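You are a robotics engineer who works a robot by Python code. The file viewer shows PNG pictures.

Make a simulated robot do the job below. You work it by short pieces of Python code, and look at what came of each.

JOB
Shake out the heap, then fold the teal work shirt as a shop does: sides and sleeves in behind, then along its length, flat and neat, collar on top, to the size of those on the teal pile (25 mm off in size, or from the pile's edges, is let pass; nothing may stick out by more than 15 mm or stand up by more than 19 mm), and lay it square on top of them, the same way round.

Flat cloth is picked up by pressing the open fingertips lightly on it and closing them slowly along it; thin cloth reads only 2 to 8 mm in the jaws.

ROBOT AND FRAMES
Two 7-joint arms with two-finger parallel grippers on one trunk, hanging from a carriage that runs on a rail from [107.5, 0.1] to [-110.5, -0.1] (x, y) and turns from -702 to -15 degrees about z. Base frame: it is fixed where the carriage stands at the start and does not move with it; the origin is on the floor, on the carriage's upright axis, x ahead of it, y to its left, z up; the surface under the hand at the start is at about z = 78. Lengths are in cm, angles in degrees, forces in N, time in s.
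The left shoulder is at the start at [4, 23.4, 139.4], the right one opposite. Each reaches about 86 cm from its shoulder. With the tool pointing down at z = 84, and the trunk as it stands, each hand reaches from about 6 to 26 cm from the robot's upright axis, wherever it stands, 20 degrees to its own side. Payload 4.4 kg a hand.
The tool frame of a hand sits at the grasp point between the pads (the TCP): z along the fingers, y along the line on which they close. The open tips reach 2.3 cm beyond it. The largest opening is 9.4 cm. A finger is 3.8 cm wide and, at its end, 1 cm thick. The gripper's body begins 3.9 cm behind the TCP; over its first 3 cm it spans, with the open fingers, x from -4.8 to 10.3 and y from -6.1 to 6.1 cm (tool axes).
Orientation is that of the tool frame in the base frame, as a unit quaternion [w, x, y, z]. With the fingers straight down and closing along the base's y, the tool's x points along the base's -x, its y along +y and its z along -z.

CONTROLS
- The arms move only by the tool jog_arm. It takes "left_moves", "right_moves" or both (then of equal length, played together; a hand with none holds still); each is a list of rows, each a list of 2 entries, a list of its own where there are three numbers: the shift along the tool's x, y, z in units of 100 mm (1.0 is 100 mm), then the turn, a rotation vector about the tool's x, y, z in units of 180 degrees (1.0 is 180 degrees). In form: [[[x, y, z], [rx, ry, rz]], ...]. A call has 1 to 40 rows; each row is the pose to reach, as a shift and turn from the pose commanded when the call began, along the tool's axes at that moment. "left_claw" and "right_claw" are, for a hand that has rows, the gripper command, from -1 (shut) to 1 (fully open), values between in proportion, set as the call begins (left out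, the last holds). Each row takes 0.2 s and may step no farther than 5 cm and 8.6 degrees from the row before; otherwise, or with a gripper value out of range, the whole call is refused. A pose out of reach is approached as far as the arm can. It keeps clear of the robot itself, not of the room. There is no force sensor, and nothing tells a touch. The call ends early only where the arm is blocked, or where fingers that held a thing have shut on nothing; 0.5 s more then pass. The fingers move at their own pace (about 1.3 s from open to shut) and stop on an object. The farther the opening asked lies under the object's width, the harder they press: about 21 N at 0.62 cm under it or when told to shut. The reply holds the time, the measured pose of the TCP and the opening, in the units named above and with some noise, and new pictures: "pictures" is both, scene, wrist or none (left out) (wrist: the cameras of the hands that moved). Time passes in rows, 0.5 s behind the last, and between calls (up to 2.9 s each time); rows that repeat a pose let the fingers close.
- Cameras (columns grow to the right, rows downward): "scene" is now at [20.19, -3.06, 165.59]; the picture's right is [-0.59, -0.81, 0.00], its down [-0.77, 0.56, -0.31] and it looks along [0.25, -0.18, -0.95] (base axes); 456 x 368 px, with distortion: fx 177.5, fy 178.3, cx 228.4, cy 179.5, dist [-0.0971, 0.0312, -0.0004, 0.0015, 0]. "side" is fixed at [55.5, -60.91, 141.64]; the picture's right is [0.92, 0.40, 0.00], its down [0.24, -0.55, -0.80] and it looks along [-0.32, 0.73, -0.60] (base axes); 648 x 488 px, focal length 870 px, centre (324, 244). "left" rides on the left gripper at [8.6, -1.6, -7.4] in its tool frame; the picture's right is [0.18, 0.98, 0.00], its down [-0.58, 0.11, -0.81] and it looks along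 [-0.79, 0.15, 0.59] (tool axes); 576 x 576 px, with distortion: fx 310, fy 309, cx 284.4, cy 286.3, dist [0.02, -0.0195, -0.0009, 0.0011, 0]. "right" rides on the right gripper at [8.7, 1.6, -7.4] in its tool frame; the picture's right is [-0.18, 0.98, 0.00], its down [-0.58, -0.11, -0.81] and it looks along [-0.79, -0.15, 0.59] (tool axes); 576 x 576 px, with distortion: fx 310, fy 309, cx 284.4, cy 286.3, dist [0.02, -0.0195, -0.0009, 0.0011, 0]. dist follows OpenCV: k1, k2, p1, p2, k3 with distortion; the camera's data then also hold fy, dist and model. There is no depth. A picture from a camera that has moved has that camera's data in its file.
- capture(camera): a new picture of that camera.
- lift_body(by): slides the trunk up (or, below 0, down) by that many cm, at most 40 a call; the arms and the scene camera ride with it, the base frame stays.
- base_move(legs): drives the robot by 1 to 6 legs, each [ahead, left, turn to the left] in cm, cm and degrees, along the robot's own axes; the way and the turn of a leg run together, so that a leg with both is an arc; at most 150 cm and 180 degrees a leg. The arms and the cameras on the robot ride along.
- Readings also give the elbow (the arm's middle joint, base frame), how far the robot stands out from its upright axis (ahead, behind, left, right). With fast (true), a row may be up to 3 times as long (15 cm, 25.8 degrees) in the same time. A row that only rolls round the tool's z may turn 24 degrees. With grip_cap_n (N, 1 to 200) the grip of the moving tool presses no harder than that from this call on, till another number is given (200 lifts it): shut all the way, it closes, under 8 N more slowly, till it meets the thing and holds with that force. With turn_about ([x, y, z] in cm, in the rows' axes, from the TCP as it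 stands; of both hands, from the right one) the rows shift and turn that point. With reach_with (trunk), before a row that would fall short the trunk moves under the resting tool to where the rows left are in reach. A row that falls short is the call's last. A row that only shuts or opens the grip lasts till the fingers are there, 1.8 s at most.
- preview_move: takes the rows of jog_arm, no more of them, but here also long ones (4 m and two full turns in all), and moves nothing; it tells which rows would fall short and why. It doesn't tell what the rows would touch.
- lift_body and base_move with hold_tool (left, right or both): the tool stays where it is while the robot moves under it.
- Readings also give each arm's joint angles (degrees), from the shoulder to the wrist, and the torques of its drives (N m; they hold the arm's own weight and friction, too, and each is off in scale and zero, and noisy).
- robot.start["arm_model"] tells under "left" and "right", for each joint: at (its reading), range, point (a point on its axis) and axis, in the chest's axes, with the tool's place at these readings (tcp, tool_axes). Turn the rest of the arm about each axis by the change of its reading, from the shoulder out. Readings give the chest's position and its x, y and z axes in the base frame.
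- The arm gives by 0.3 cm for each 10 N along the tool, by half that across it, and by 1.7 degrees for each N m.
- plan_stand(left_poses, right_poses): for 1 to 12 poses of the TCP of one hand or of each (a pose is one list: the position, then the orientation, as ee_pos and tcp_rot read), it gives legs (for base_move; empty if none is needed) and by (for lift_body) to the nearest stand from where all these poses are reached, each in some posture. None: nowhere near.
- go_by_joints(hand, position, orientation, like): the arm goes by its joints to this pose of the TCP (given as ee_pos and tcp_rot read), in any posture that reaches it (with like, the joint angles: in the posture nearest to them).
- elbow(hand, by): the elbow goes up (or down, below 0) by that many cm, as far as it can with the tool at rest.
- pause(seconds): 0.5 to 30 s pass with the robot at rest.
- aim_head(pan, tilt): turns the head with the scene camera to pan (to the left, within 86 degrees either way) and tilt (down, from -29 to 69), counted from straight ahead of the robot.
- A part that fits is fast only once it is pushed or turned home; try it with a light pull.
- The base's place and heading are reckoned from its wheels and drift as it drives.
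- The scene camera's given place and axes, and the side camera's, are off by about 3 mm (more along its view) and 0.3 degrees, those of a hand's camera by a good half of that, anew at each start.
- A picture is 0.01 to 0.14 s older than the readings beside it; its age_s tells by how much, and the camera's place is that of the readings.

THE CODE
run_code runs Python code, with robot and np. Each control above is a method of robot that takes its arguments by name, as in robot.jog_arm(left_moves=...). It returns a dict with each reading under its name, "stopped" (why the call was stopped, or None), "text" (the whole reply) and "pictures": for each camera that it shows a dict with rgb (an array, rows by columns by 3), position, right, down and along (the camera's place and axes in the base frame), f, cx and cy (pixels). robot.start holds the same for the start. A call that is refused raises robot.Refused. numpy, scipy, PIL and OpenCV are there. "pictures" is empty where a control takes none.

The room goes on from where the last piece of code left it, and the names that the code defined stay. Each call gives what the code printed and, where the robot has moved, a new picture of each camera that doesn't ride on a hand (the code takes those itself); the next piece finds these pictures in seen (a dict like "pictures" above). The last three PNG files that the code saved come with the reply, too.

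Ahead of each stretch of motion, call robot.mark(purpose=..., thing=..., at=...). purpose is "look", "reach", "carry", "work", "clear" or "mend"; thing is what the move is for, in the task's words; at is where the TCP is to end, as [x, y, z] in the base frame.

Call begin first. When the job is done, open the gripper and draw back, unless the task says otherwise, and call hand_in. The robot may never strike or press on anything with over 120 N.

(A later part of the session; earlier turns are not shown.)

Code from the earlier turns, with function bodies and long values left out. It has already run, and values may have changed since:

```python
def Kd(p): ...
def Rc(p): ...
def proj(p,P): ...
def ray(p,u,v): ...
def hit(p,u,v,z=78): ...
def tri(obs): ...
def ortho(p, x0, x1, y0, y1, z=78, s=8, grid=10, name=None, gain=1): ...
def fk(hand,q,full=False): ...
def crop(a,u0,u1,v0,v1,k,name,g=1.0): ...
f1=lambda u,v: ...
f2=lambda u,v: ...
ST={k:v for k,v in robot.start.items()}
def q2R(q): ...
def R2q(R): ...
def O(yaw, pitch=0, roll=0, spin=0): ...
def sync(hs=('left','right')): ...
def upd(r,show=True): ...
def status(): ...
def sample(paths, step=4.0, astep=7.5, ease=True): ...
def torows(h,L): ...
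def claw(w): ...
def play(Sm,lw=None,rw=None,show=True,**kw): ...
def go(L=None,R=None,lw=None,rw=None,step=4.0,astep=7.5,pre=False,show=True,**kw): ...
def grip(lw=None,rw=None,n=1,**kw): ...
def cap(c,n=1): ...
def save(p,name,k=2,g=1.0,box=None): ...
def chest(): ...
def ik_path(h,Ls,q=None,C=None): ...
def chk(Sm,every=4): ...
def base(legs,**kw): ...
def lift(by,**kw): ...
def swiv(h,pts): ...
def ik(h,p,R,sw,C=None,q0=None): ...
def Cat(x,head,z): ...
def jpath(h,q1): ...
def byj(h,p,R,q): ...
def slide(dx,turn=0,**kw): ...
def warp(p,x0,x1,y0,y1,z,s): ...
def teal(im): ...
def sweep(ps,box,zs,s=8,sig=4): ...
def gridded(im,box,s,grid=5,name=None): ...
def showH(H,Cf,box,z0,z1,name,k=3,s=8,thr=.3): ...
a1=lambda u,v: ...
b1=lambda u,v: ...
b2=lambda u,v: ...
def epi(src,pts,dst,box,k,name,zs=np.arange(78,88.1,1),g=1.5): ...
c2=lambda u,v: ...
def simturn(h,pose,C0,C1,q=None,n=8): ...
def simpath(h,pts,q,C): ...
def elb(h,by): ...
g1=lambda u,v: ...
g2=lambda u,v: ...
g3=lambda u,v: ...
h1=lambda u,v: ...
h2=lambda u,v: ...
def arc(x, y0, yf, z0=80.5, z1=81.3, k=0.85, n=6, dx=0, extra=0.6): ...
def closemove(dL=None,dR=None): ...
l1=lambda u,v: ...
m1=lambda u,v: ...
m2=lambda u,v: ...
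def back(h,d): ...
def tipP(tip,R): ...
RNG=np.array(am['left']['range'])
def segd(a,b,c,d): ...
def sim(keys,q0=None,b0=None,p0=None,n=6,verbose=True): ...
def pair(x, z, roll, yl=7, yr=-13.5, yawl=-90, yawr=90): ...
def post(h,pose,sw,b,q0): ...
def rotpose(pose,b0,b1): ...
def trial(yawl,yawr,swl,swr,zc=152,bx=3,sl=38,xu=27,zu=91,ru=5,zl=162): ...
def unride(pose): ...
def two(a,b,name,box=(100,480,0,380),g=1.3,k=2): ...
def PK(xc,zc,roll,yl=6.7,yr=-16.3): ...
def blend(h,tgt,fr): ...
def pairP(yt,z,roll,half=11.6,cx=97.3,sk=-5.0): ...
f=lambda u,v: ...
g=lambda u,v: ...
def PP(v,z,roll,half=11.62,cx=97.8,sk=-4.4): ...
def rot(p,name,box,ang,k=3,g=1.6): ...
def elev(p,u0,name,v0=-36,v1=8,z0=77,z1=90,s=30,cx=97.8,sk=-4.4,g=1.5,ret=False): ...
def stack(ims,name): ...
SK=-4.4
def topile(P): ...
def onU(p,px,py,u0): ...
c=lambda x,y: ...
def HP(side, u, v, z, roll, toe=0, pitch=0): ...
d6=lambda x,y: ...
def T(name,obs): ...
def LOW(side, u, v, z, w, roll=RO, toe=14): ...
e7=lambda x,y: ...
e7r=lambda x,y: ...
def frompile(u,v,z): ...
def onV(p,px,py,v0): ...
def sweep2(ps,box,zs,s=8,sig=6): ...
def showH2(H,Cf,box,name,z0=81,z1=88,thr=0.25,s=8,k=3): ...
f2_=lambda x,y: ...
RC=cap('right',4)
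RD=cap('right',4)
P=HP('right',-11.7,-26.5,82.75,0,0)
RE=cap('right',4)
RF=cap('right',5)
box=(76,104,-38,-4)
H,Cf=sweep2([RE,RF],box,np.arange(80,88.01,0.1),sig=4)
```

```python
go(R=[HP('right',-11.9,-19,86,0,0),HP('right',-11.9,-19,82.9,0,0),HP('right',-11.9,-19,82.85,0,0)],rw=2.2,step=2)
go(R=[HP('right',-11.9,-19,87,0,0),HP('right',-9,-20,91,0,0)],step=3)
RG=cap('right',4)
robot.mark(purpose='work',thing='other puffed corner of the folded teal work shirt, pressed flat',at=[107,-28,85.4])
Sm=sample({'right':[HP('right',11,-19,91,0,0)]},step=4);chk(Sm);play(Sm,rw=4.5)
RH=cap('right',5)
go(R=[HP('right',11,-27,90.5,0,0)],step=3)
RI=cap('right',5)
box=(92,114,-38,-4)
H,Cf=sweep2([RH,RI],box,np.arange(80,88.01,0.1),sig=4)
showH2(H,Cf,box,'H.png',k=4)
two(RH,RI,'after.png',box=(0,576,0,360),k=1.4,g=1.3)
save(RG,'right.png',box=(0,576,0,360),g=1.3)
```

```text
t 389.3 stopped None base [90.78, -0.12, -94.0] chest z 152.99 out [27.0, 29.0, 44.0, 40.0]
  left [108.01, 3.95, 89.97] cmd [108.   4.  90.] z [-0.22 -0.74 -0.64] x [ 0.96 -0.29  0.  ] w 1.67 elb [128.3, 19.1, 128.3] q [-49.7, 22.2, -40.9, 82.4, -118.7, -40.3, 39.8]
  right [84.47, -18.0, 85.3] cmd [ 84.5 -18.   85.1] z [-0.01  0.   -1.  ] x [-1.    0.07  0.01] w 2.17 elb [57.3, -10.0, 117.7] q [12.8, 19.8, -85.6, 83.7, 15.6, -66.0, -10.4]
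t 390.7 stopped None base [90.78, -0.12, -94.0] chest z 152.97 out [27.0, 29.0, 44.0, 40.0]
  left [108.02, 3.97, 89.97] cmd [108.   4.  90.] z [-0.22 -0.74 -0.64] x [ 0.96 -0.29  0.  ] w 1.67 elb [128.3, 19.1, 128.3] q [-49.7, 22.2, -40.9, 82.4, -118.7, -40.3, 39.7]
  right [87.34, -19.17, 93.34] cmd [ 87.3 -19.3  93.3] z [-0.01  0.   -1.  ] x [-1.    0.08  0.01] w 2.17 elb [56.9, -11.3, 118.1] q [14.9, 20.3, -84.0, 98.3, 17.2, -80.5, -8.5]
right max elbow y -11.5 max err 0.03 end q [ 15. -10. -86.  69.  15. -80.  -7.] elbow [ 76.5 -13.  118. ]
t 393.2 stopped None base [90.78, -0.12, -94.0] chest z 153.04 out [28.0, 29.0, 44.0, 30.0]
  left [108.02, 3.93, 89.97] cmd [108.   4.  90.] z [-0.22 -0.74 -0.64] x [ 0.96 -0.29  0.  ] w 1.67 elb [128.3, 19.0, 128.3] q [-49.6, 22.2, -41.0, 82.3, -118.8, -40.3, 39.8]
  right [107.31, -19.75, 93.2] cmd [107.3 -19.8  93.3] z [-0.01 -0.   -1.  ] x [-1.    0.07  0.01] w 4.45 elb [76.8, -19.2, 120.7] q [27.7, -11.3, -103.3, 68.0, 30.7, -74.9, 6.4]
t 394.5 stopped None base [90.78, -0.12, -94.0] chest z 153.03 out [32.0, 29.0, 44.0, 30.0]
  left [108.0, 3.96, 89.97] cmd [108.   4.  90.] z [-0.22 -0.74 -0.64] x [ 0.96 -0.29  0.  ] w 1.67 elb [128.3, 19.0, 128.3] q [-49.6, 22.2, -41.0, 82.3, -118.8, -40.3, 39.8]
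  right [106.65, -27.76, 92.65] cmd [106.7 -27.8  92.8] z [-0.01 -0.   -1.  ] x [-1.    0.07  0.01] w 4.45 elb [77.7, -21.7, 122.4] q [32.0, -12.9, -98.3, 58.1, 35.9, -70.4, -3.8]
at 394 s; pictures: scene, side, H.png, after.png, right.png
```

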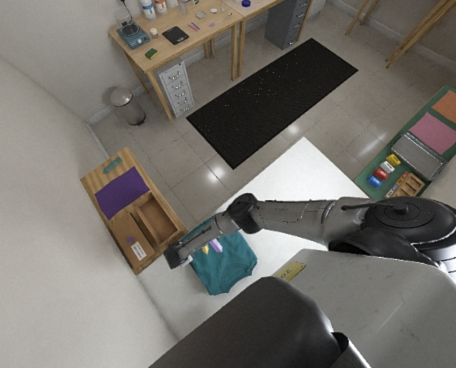

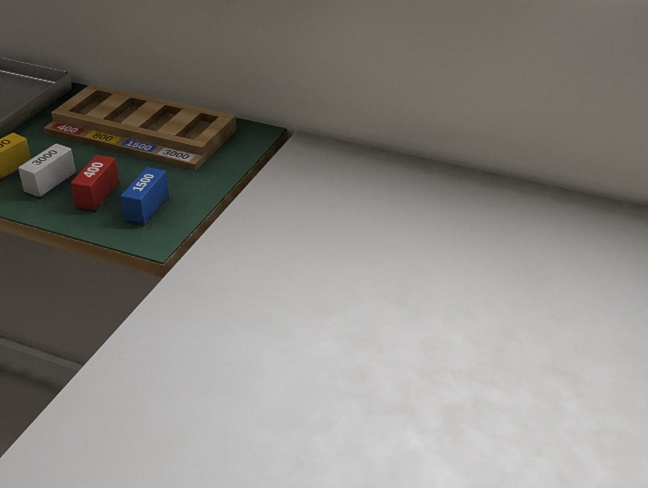

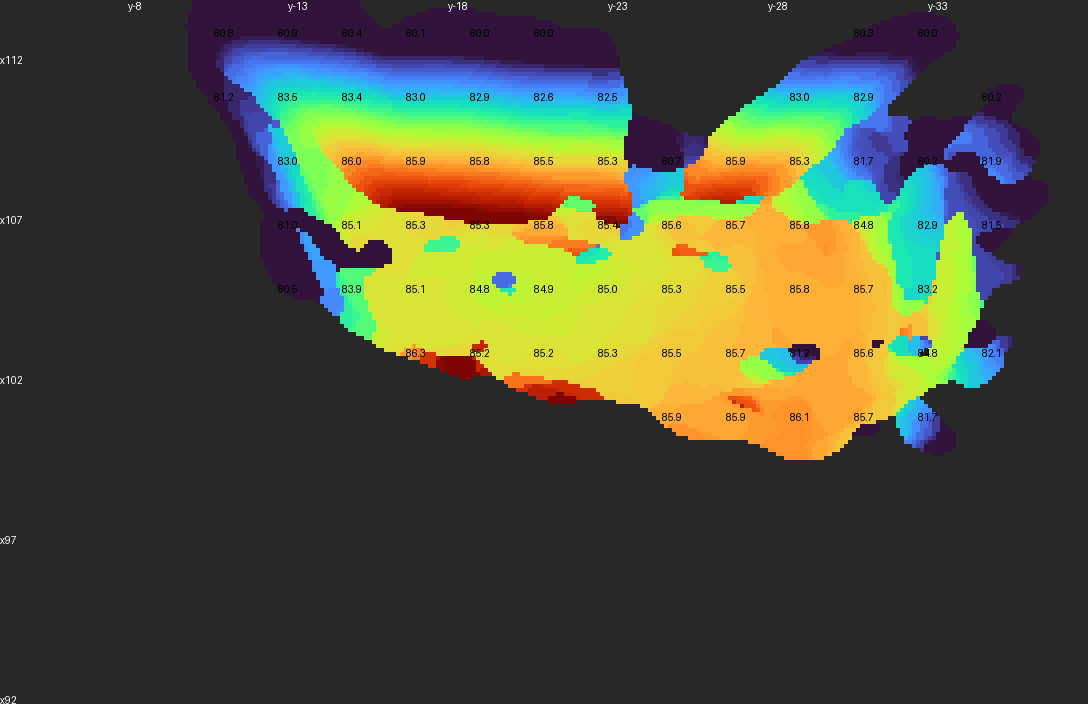

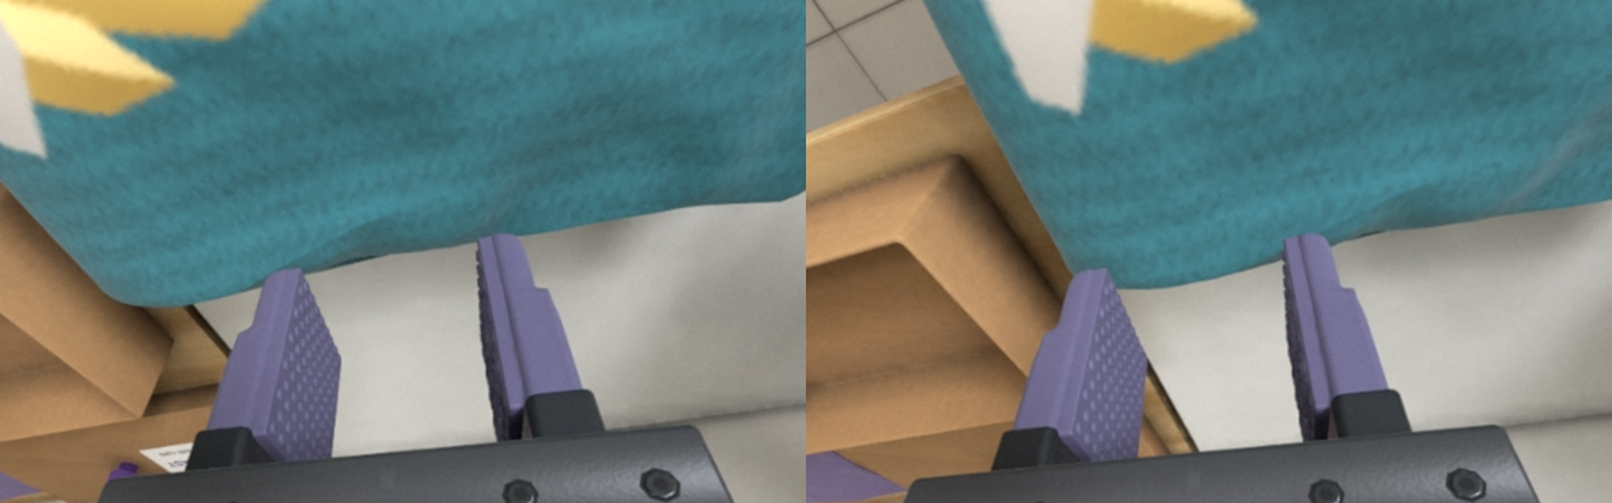

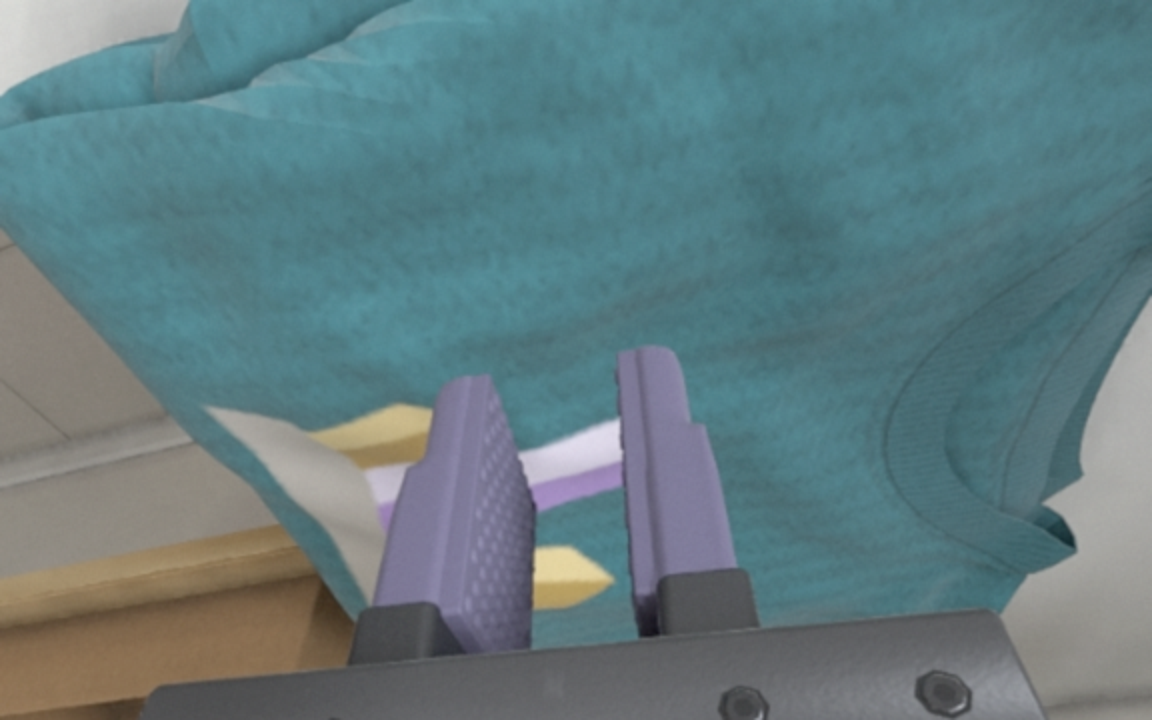

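```python
def HY(u,v,z,pitch=0): return tipP(frompile(u,v,z),O(SK-90,pitch,0))
Rp=[HY(8.2,-28.3,88.5),HY(8.2,-28.3,82.9)]
Sm=sample({'right':Rp},step=2.2,astep=8);chk(Sm)
r=robot.preview_move(right_moves=torows('right',Sm['right']));print(r['text'][:300])
print(HY(0,-36,80,-35)[1].apply([0,0,1]))
for u in (0,-2):
    sim([dict(n='a',R=Rp[0]),dict(n='b',R=Rp[1]),dict(n='c',R=HY(8.2,-28.3,89)),dict(n='d',R=HY(u,-38.5,89,-15)),dict(n='e',R=HY(u,-38,79.5,-25)),dict(n='f',R=HY(u,-33,79.5,-25))])
```

```text
right max elbow y -16.0 max err 0.05 end q [ 20. -17. -77.  37.  18. -59.  68.] elbow [ 80.6 -16.  120.5]
right hand would fall short: row 14, 15 (row 14: the arm would meet the robot's body; short by 1.1 cm and 0.0 degrees; the last pose is in reach with the trunk moved by -5.0 cm; with reach_with the robot looks for a place from which the rows are in reach)
[ 0.04400423  0.57188596 -0.81915204]
a        d  32 |l err0.0 E[128, 19, 128] ymax19 xmax128 m16(q1) q[-50, 23, -41, 82, -119, -40, 41] |r err0.0 E[76, -16, 119] ymax-16 xmax77 m10(q2) q[20, -11, -77, 57, 18, -73, 72]
b        d  33 |l err0.0 E[128, 19, 128] ymax19 xmax128 m16(q1) q[-50, 23, -41, 82, -119, -40, 41] |r err0.0 E[81, -16, 121] ymax-16 xmax81 m5(q2) q[20, -18, -77, 35, 19, -59, 68]
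c        d  33 |l err0.0 E[128, 19, 128] ymax19 xmax128 m16(q1) q[-50, 23, -41, 82, -119, -40, 41] |r err0.0 E[76, -16, 119] ymax-16 xmax80 m7(q2) q[20, -11, -77, 58, 18, -74, 72]
d        d  35 |l err0.0 E[128, 19, 128] ymax19 xmax128 m16(q1) q[-50, 23, -41, 82, -119, -40, 41] |r err0.0 E[74, -23, 122] ymax-17 xmax75 m14(q2) q[31, -8, -66, 43, 39, -76, 49]
e        d  43 |l err0.0 E[128, 19, 128] ymax19 xmax128 m16(q1) q[-50, 23, -41, 82, -119, -40, 41] |r err5.1 E[80, -23, 124] ymax-23 xmax81 m3(q2) q[31, -18, -55, 13, 38, -61, 32]
f        d  41 |l err0.0 E[128, 19, 128] ymax19 xmax128 m16(q1) q[-50, 23, -41, 82, -119, -40, 41] |r err4.8 E[81, -21, 123] ymax-21 xmax81 m3(q2) q[27, -20, -45, 13, 26, -62, 32]
a        d  32 |l err0.0 E[128, 19, 128] ymax19 xmax128 m16(q1) q[-50, 23, -41, 82, -119, -40, 41] |r err0.0 E[76, -16, 119] ymax-16 xmax77 m10(q2) q[20, -11, -77, 57, 18, -73, 72]
b        d  33 |l err0.0 E[128, 19, 128] ymax19 xmax128 m16(q1) q[-50, 23, -41, 82, -119, -40, 41] |r err0.0 E[81, -16, 121] ymax-16 xmax81 m5(q2) q[20, -18, -77, 35, 19, -59, 68]
c        d  33 |l err0.0 E[128, 19, 128] ymax19 xmax128 m16(q1) q[-50, 23, -41, 82, -119, -40, 41] |r err0.0 E[76, -16, 119] ymax-16 xmax80 m7(q2) q[20, -11, -77, 58, 18, -74, 72]
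d        d  35 |l err0.0 E[128, 19, 128] ymax19 xmax128 m16(q1) q[-50, 23, -41, 82, -119, -40, 41] |r err0.0 E[72, -22, 122] ymax-17 xmax75 m14(q2) q[30, -5, -66, 48, 40, -78, 49]
e        d  43 |l err0.0 E[128, 19, 128] ymax19 xmax128 m16(q1) q[-50, 23, -41, 82, -119, -40, 41] |r err4.5 E[80, -24, 125] ymax-23 xmax81 m3(q2) q[33, -19, -55, 8, 40, -60, 28]
f        d  41 |l err0.0 E[128, 19, 128] ymax19 xmax128 m16(q1) q[-50, 23, -41, 82, -119, -40, 41] |r err4.1 E[81, -22, 124] ymax-22 xmax81 m3(q2) q[29, -20, -46, 8, 30, -60, 29]
at 394 s; pictures: scene, side
```

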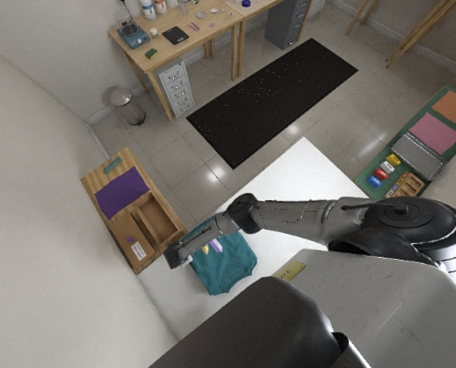

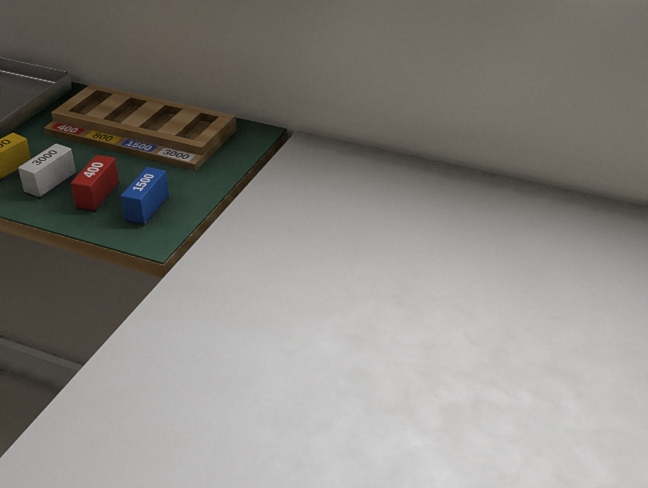

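```python
for mid in ([HP('left',7,-5,93,35,-20),tipP(frompile(6,-17,94),O(235,0,10))],[HP('left',4,-6,93,40,-10),tipP(frompile(4,-18,94),O(230,0,15))],[tipP(frompile(7,-8,92),O(200,25,20)),tipP(frompile(7,-19,92),O(240,15,5))]):
    Lp=mid+[HY(8.2,-28.3,89),HY(8.2,-28.3,82.9),HY(8.2,-28.3,89),HY(-0.5,-38.5,89,-15),HY(-0.5,-38,79.8,-25),HY(-0.5,-33,79.8,-25)]
    Sm=sample({'left':Lp},step=4,astep=8);rr=ik_path('left',Sm['left'])
    E=np.array([r[1] for r in rr]);Q=np.array([r[0] for r in rr])
    print('xmax',E[:,0].max().round(1),'ymax',E[:,1].max().round(1),'err',max(r[2] for r in rr).round(2),'margin',np.minimum(Q-RNG[:,0],RNG[:,1]-Q).min(0).round(),E[::3,0].round())
```

```text
xmax 127.3 ymax 25.3 err 0.91 margin [  6.   0. 109.   0.  49.  28. 136.] [127. 116. 110. 105. 101. 102. 100. 100. 104.]
xmax 126.9 ymax 24.5 err 0.87 margin [  8.   0. 109.   0.  49.  28. 137.] [127. 112. 107. 101. 101. 102. 100. 100. 104.]
xmax 129.4 ymax 22.4 err 0.85 margin [ 10.   8. 108.   0.  49.  25. 133.] [128. 125. 129. 125. 118. 114. 112. 106. 104.]
at 394 s; pictures: none, as the robot has not moved
```

```python
Lp=[tipP(frompile(6,-8,92),O(200,25,20)),tipP(frompile(6.5,-19,92),O(240,15,5)),HY(8.2,-28.3,89)]
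Rp=[HP('right',-1,-27,93,0,0),HP('right',-11,-27,95,0,0),HP('right',-15,-27,95,0,0)]
Sm=sample({'left':Lp,'right':Rp},step=4,astep=8);chk(Sm)
rr=ik_path('left',Sm['left']);print(np.round([r[1][0] for r in rr]))
r=robot.preview_move(left_moves=torows('left',Sm['left']),right_moves=torows('right',Sm['right']));print(r['text'][:300])
if 'every row' in r['text']:
    play(Sm,lw=4.6)
    RJ=cap('right',5);LJ=cap('left',5)
    two(LJ,RJ,'after.png',box=(0,576,0,360),k=1.4,g=1.3)
```

```text
left max elbow y 22.8 max err 0.04 end q [-15.  -0. -14.  95.  -4. -80.  14.] elbow [113.8   1.1 116. ]
right max elbow y -21.5 max err 0.05 end q [  37.   29. -100.  105.   34.  -73.   -0.] elbow [ 50.6 -21.5 125.5]
[128. 127. 125. 124. 126. 128. 129. 127. 126. 124. 122. 120. 118. 116.
 115. 114.]
every row is in reach
t 398.1 stopped None base [90.78, -0.12, -94.0] chest z 153.04 out [33.0, 9.0, 29.0, 46.0]
  left [103.81, -28.83, 91.3] cmd [103.8 -28.8  91.3] z [ 0. -0. -1.] x [0.08 1.   0.  ] w 4.6 elb [113.9, 1.1, 116.1] q [-14.7, -0.2, -14.3, 94.5, -3.9, -80.4, 13.8]
  right [80.76, -25.71, 97.31] cmd [ 80.8 -25.8  97.3] z [-0.01 -0.   -1.  ] x [-1.    0.07  0.01] w 4.45 elb [50.8, -21.8, 125.6] q [37.7, 29.0, -100.5, 104.9, 33.6, -73.2, 0.2]
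at 398 s; pictures: scene, side, after.png
```

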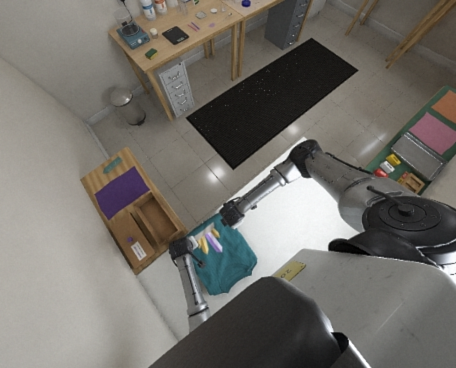

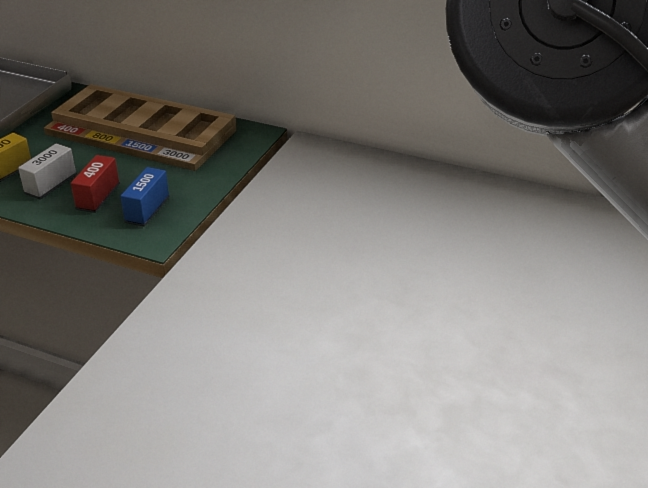

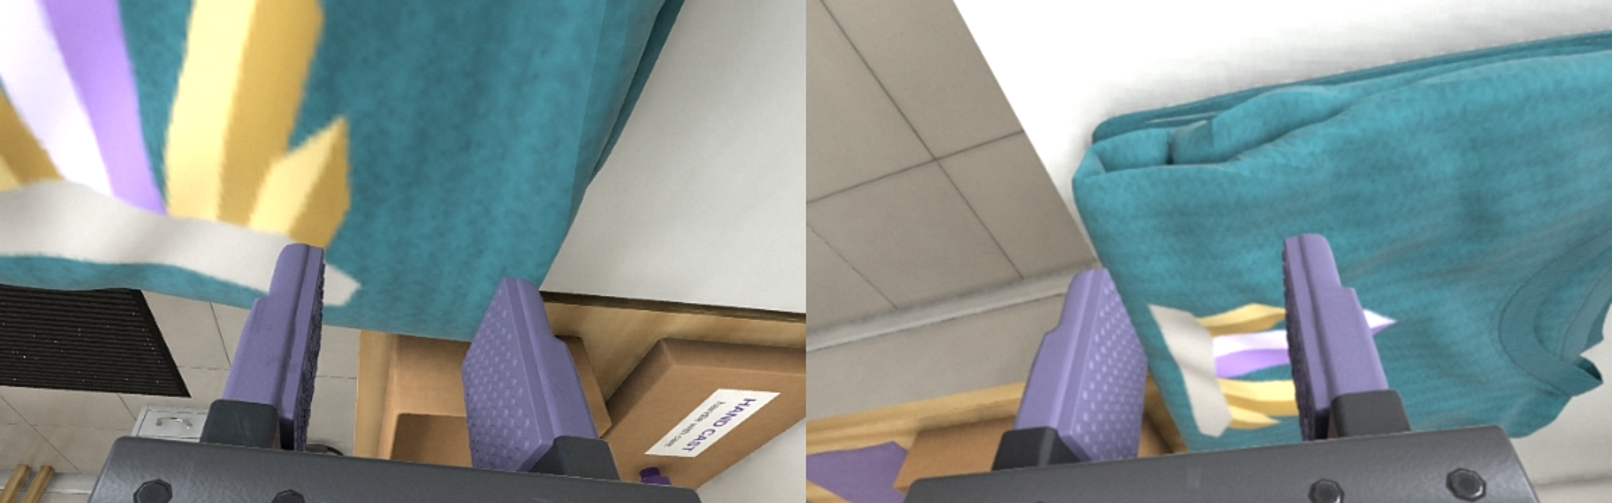

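```python
go(L=[HY(8.2,-28.3,85.5),HY(8.2,-28.3,82.9),HY(8.2,-28.3,82.8)],step=2)
go(L=[HY(8.2,-28.3,87),HY(7,-30,91)],step=3)
LK=cap('left',5)
go(L=[HY(0,-33,91)],step=3,lw=7)
LM=cap('left',5);RK=cap('right',5)
box=(84,112,-38,-14)
H,Cf=sweep2([LK,LM],box,np.arange(80,88.01,0.1),sig=4)
showH2(H,Cf,box,'H.png',k=4)
two(LK,LM,'after.png',box=(0,576,0,360),k=1.4,g=1.3)
```

```text
t 399.4 stopped None base [90.78, -0.12, -94.0] chest z 153.07 out [33.0, 9.0, 29.0, 46.0]
  left [103.83, -28.88, 85.31] cmd [103.8 -28.8  85.1] z [ 0. -0. -1.] x [0.08 1.   0.  ] w 4.56 elb [113.4, -1.1, 115.8] q [-11.4, -0.7, -14.1, 80.5, -3.8, -69.7, 14.4]
  right [80.81, -25.7, 97.3] cmd [ 80.8 -25.8  97.3] z [-0.01 -0.   -1.  ] x [-1.    0.07  0.01] w 4.45 elb [50.8, -21.7, 125.6] q [37.6, 29.0, -100.5, 104.9, 33.6, -73.3, 0.3]
t 400.7 stopped None base [90.78, -0.11, -94.0] chest z 153.04 out [34.0, 9.0, 29.0, 46.0]
  left [102.53, -30.41, 93.3] cmd [102.5 -30.4  93.3] z [ 0. -0. -1.] x [0.08 1.   0.  ] w 4.6 elb [113.0, -0.1, 115.9] q [-12.8, -1.4, -14.9, 96.2, -4.7, -84.2, 14.1]
  right [80.76, -25.7, 97.31] cmd [ 80.8 -25.8  97.3] z [-0.01 -0.   -1.  ] x [-1.    0.07  0.01] w 4.45 elb [50.8, -21.7, 125.6] q [37.6, 29.0, -100.5, 104.9, 33.6, -73.3, 0.3]
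t 402.0 stopped None base [90.78, -0.12, -94.0] chest z 153.04 out [38.0, 9.0, 30.0, 46.0]
  left [95.29, -32.93, 93.26] cmd [ 95.3 -32.9  93.3] z [ 0. -0. -1.] x [0.08 1.   0.  ] w 6.99 elb [108.2, -3.6, 116.0] q [-6.9, -8.1, -18.8, 87.8, -10.0, -83.9, 18.4]
  right [80.79, -25.7, 97.31] cmd [ 80.8 -25.8  97.3] z [-0.01 -0.   -1.  ] x [-1.    0.07  0.01] w 4.45 elb [50.8, -21.7, 125.6] q [37.6, 29.0, -100.5, 104.9, 33.6, -73.3, 0.3]
at 402 s; pictures: scene, side, H.png, after.png
```

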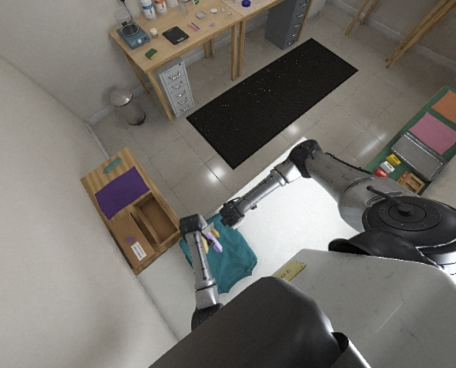

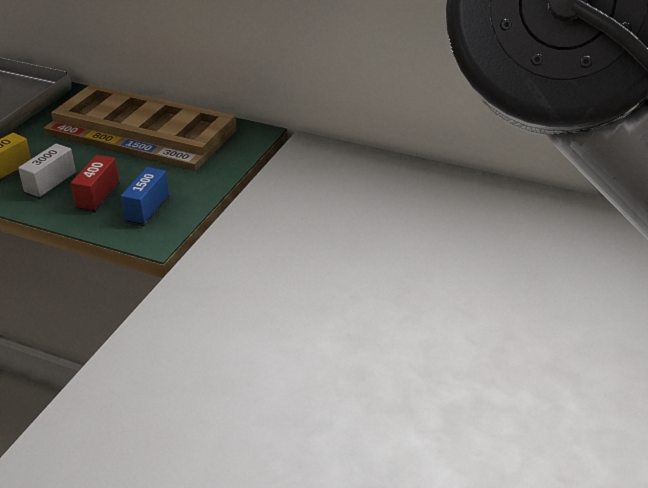

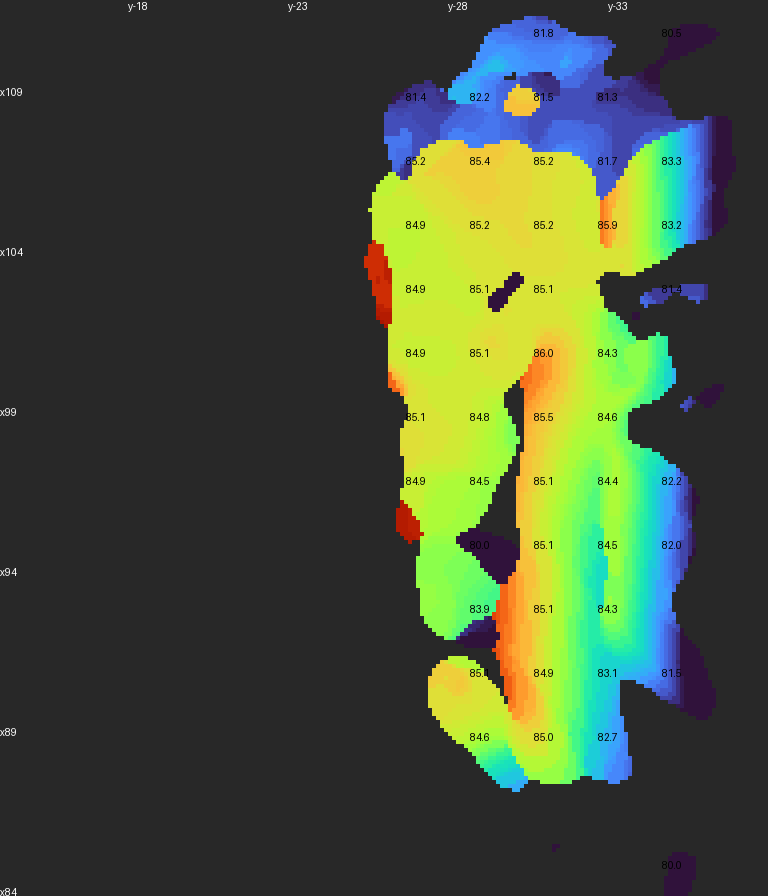

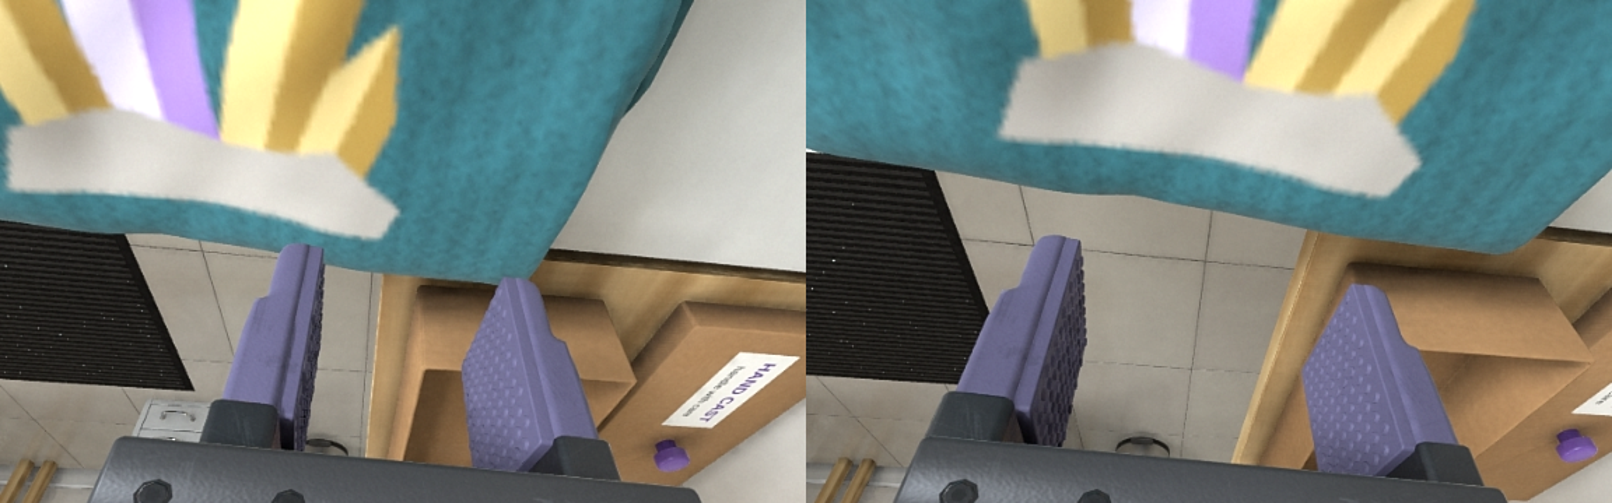

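```python
print(tri([(LK,*f(418,287)),(LM,*f2_(1350,267))]),tri([(LK,*f(636,383)),(LM,*f2_(1593,360))]))
print([np.round(hit(LM,*f2_(*q),78),1) for q in ((1310,230),(1235,460))])
print([np.round(hit(LK,*f(425,370),z),1) for z in (84,86)])
save(RK,'right.png',k=4,box=(140,340,40,330),g=1.4)
C10=cap('scene',6);ortho(C10,70,125,-50,12,z=82,s=14,grid=5,name='o_scene.png',gain=1.3)
```

```text
(array([104.79494218, -39.43462695,  78.79100806]), [0.10274201892317997, 0.10274201892319229]) (array([117.26364331, -39.72795766,  85.08768443]), [0.08253111859175657, 0.08253111859177426])
[array([102. , -37.9,  78. ]), array([102.2, -65.6,  78. ])]
[array([105.3, -41.2,  84. ]), array([104.9, -38.9,  86. ])]
at 402 s; pictures: right.png, o_scene.png
```

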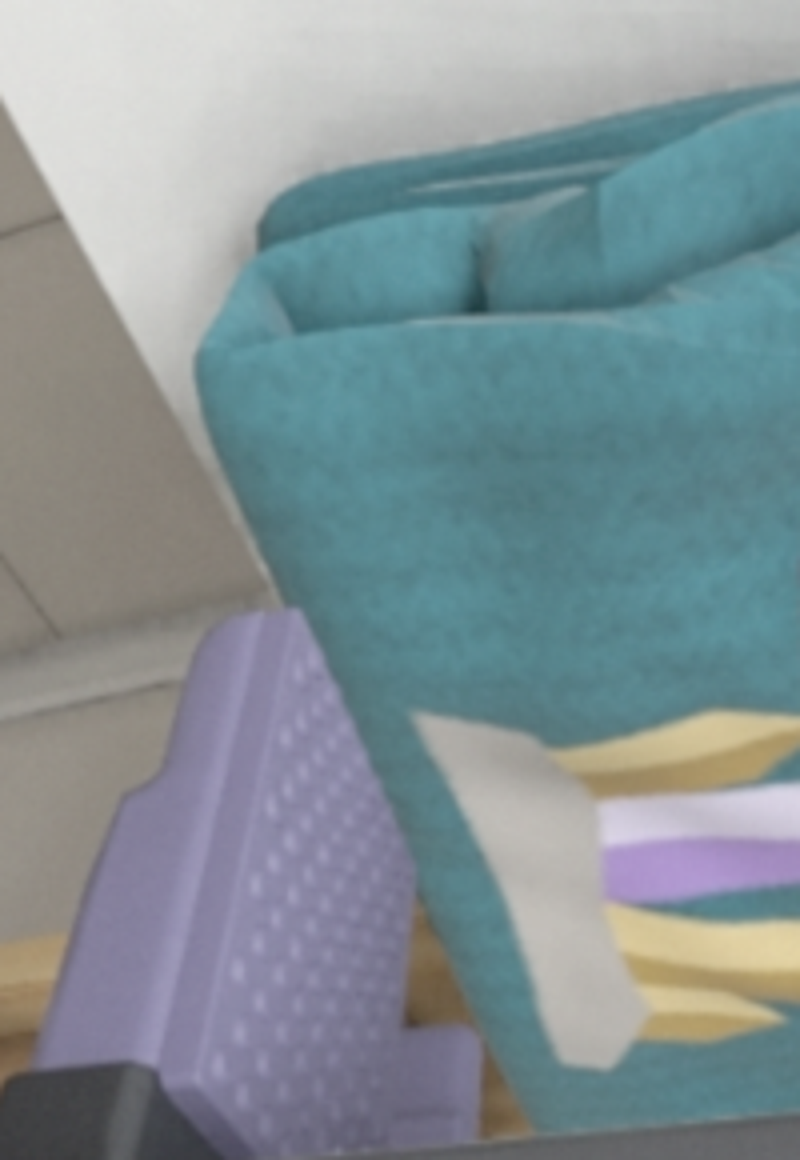

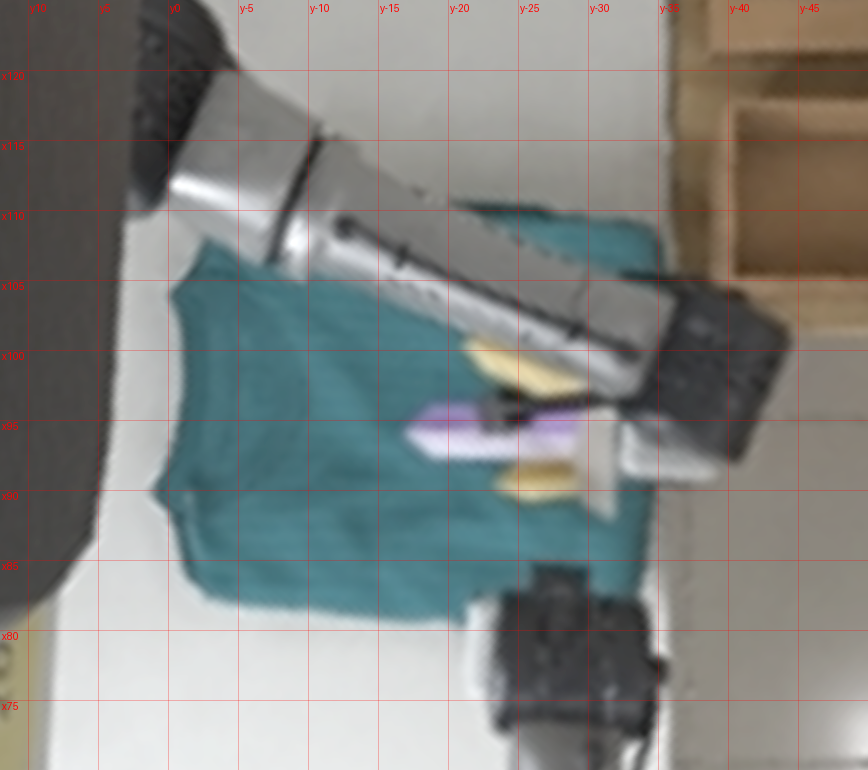

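```python
robot.mark(purpose='mend',thing='teal pile, slid back to its place',at=[94.9,-33.8,82.3])
Lp=[HY(-0.4,-38.2,88.5,-10),HY(-0.4,-38.4,84,-12),HY(-0.4,-38.2,80.0,-12)]
Sm=sample({'left':Lp},step=2.5);chk(Sm)
Sm2=[HY(-0.4,v,80.0,-12) for v in (-37.3,-36.4,-35.6,-34.9,-34.3,-33.9)]
Sm2=[(np.array(p),R) for p,R in Sm2]
r=robot.preview_move(left_moves=torows('left',Sm['left']+Sm2));print(r['text'][:300])
if 'every row' in r['text']:
    play(Sm)
    LN=cap('left',4);RN=cap('right',4)
    play({'left':Sm2})
    LO=cap('left',4);RO_=cap('right',4)
    two(LN,LO,'after.png',box=(0,576,0,360),k=1.4,g=1.3)
    two(RN,RO_,'before.png',box=(0,576,0,360),k=1.4,g=1.3)
    C11=cap('scene',6);ortho(C11,70,125,-50,12,z=82,s=14,grid=5,name='o_scene.png',gain=1.3)
```

```text
left max elbow y -4.9 max err 0.04 end q [ 19. -12. -13.  33.  -4. -66.  18.] elbow [105.  -19.6 119.5]
every row is in reach
t 404.1 stopped None base [90.78, -0.12, -94.0] chest z 152.98 out [47.0, 9.0, 30.0, 46.0]
  left [94.49, -38.55, 82.25] cmd [ 94.4 -38.5  82.2] z [ 0.02  0.21 -0.98] x [0.08 0.98 0.21] w 6.99 elb [105.5, -19.8, 119.3] q [19.0, -10.8, -16.8, 33.5, -0.5, -66.2, 19.4]
  right [80.78, -25.69, 97.3] cmd [ 80.8 -25.8  97.3] z [-0.01 -0.   -1.  ] x [-1.    0.07  0.01] w 4.45 elb [50.7, -21.8, 125.5] q [37.7, 29.0, -100.5, 105.0, 33.6, -73.4, 0.3]
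t 405.8 stopped None base [90.78, -0.12, -94.0] chest z 152.97 out [43.0, 9.0, 30.0, 46.0]
  left [94.8, -34.25, 82.26] cmd [ 94.8 -34.2  82.2] z [ 0.02  0.21 -0.98] x [0.08 0.98 0.21] w 6.99 elb [107.2, -14.2, 117.1] q [9.6, -8.4, -20.3, 47.9, -0.2, -71.1, 21.3]
  right [80.77, -25.72, 97.31] cmd [ 80.8 -25.8  97.3] z [-0.01 -0.   -1.  ] x [-1.    0.07  0.01] w 4.45 elb [50.7, -21.8, 125.5] q [37.7, 29.1, -100.5, 105.0, 33.6, -73.4, 0.3]
at 406 s; pictures: scene, side, after.png, before.png, o_scene.png
```

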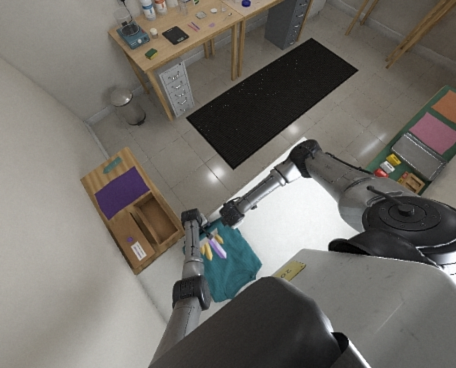

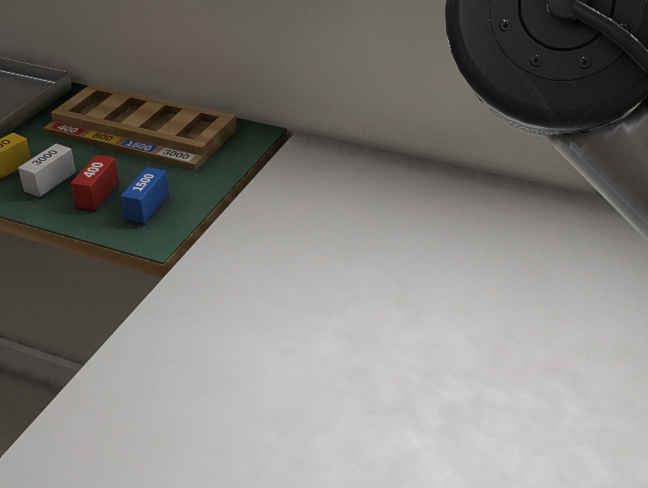

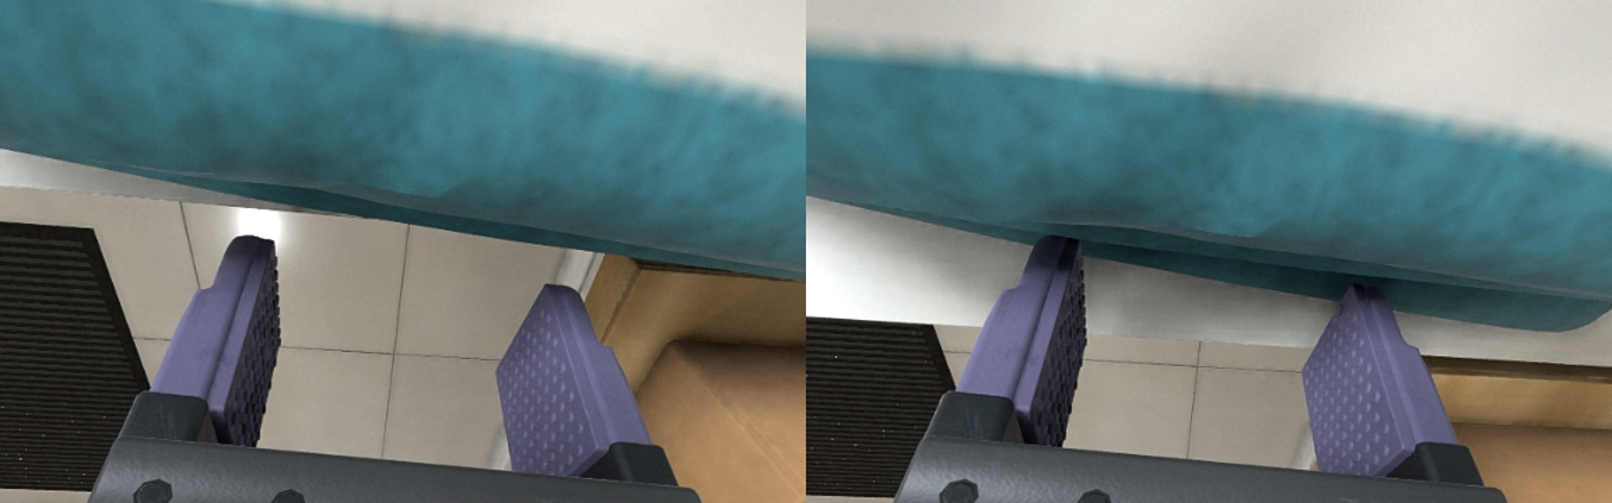

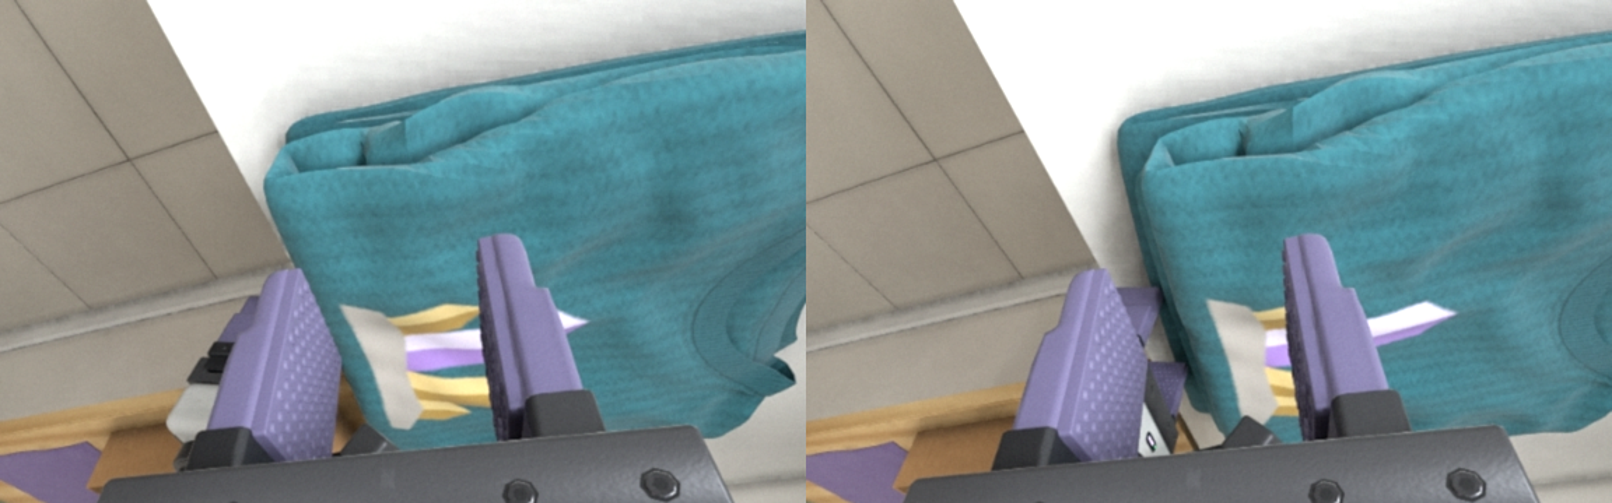

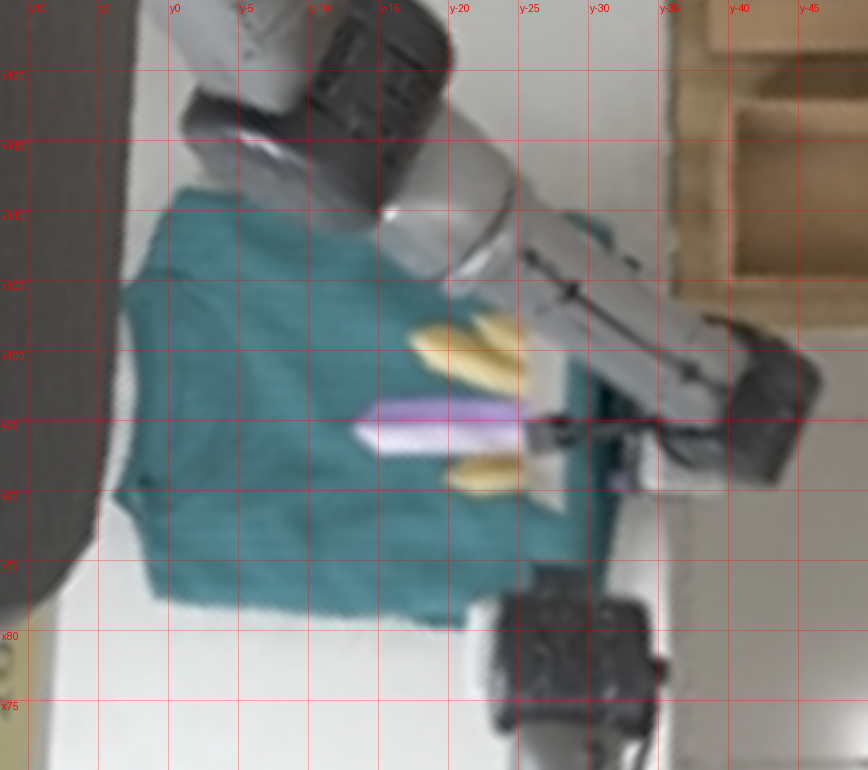

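```python
save(RO_,'right.png',k=5,box=(200,360,60,300),g=1.5)
save(RN,'right0.png',k=5,box=(160,320,60,300),g=1.5)
save(LO,'left.png',k=2.5,box=(0,576,100,330),g=1.8)
print('lower corner before',topile(hit(RN,*f(287,135),79)),'after',topile(hit(RO_,*f2_(1118,130),79)))
print('my corner before',topile(hit(RN,*f(266,180),84.3)),'after',topile(hit(RO_,*f2_(1143,185),84.3)))
print('purple',topile(hit(RN,*f(588,322),84)),topile(hit(RO_,*f2_(1457,313),84)))
print(topile(RO_['position']),topile(LO['position']))
```

```text
lower corner before [-14.3 -33.2  79. ] after [-14.4 -31.8  79. ]
my corner before [-14.6 -33.3  84.3] after [-13.8 -30.1  84.3]
purple [ -2.1 -16.9  84. ] [ -2.2 -13.2  84. ]
[-23.5 -25.3 104.8] [ -2.  -27.5  91.3]
at 406 s; pictures: right.png, right0.png, left.png
```

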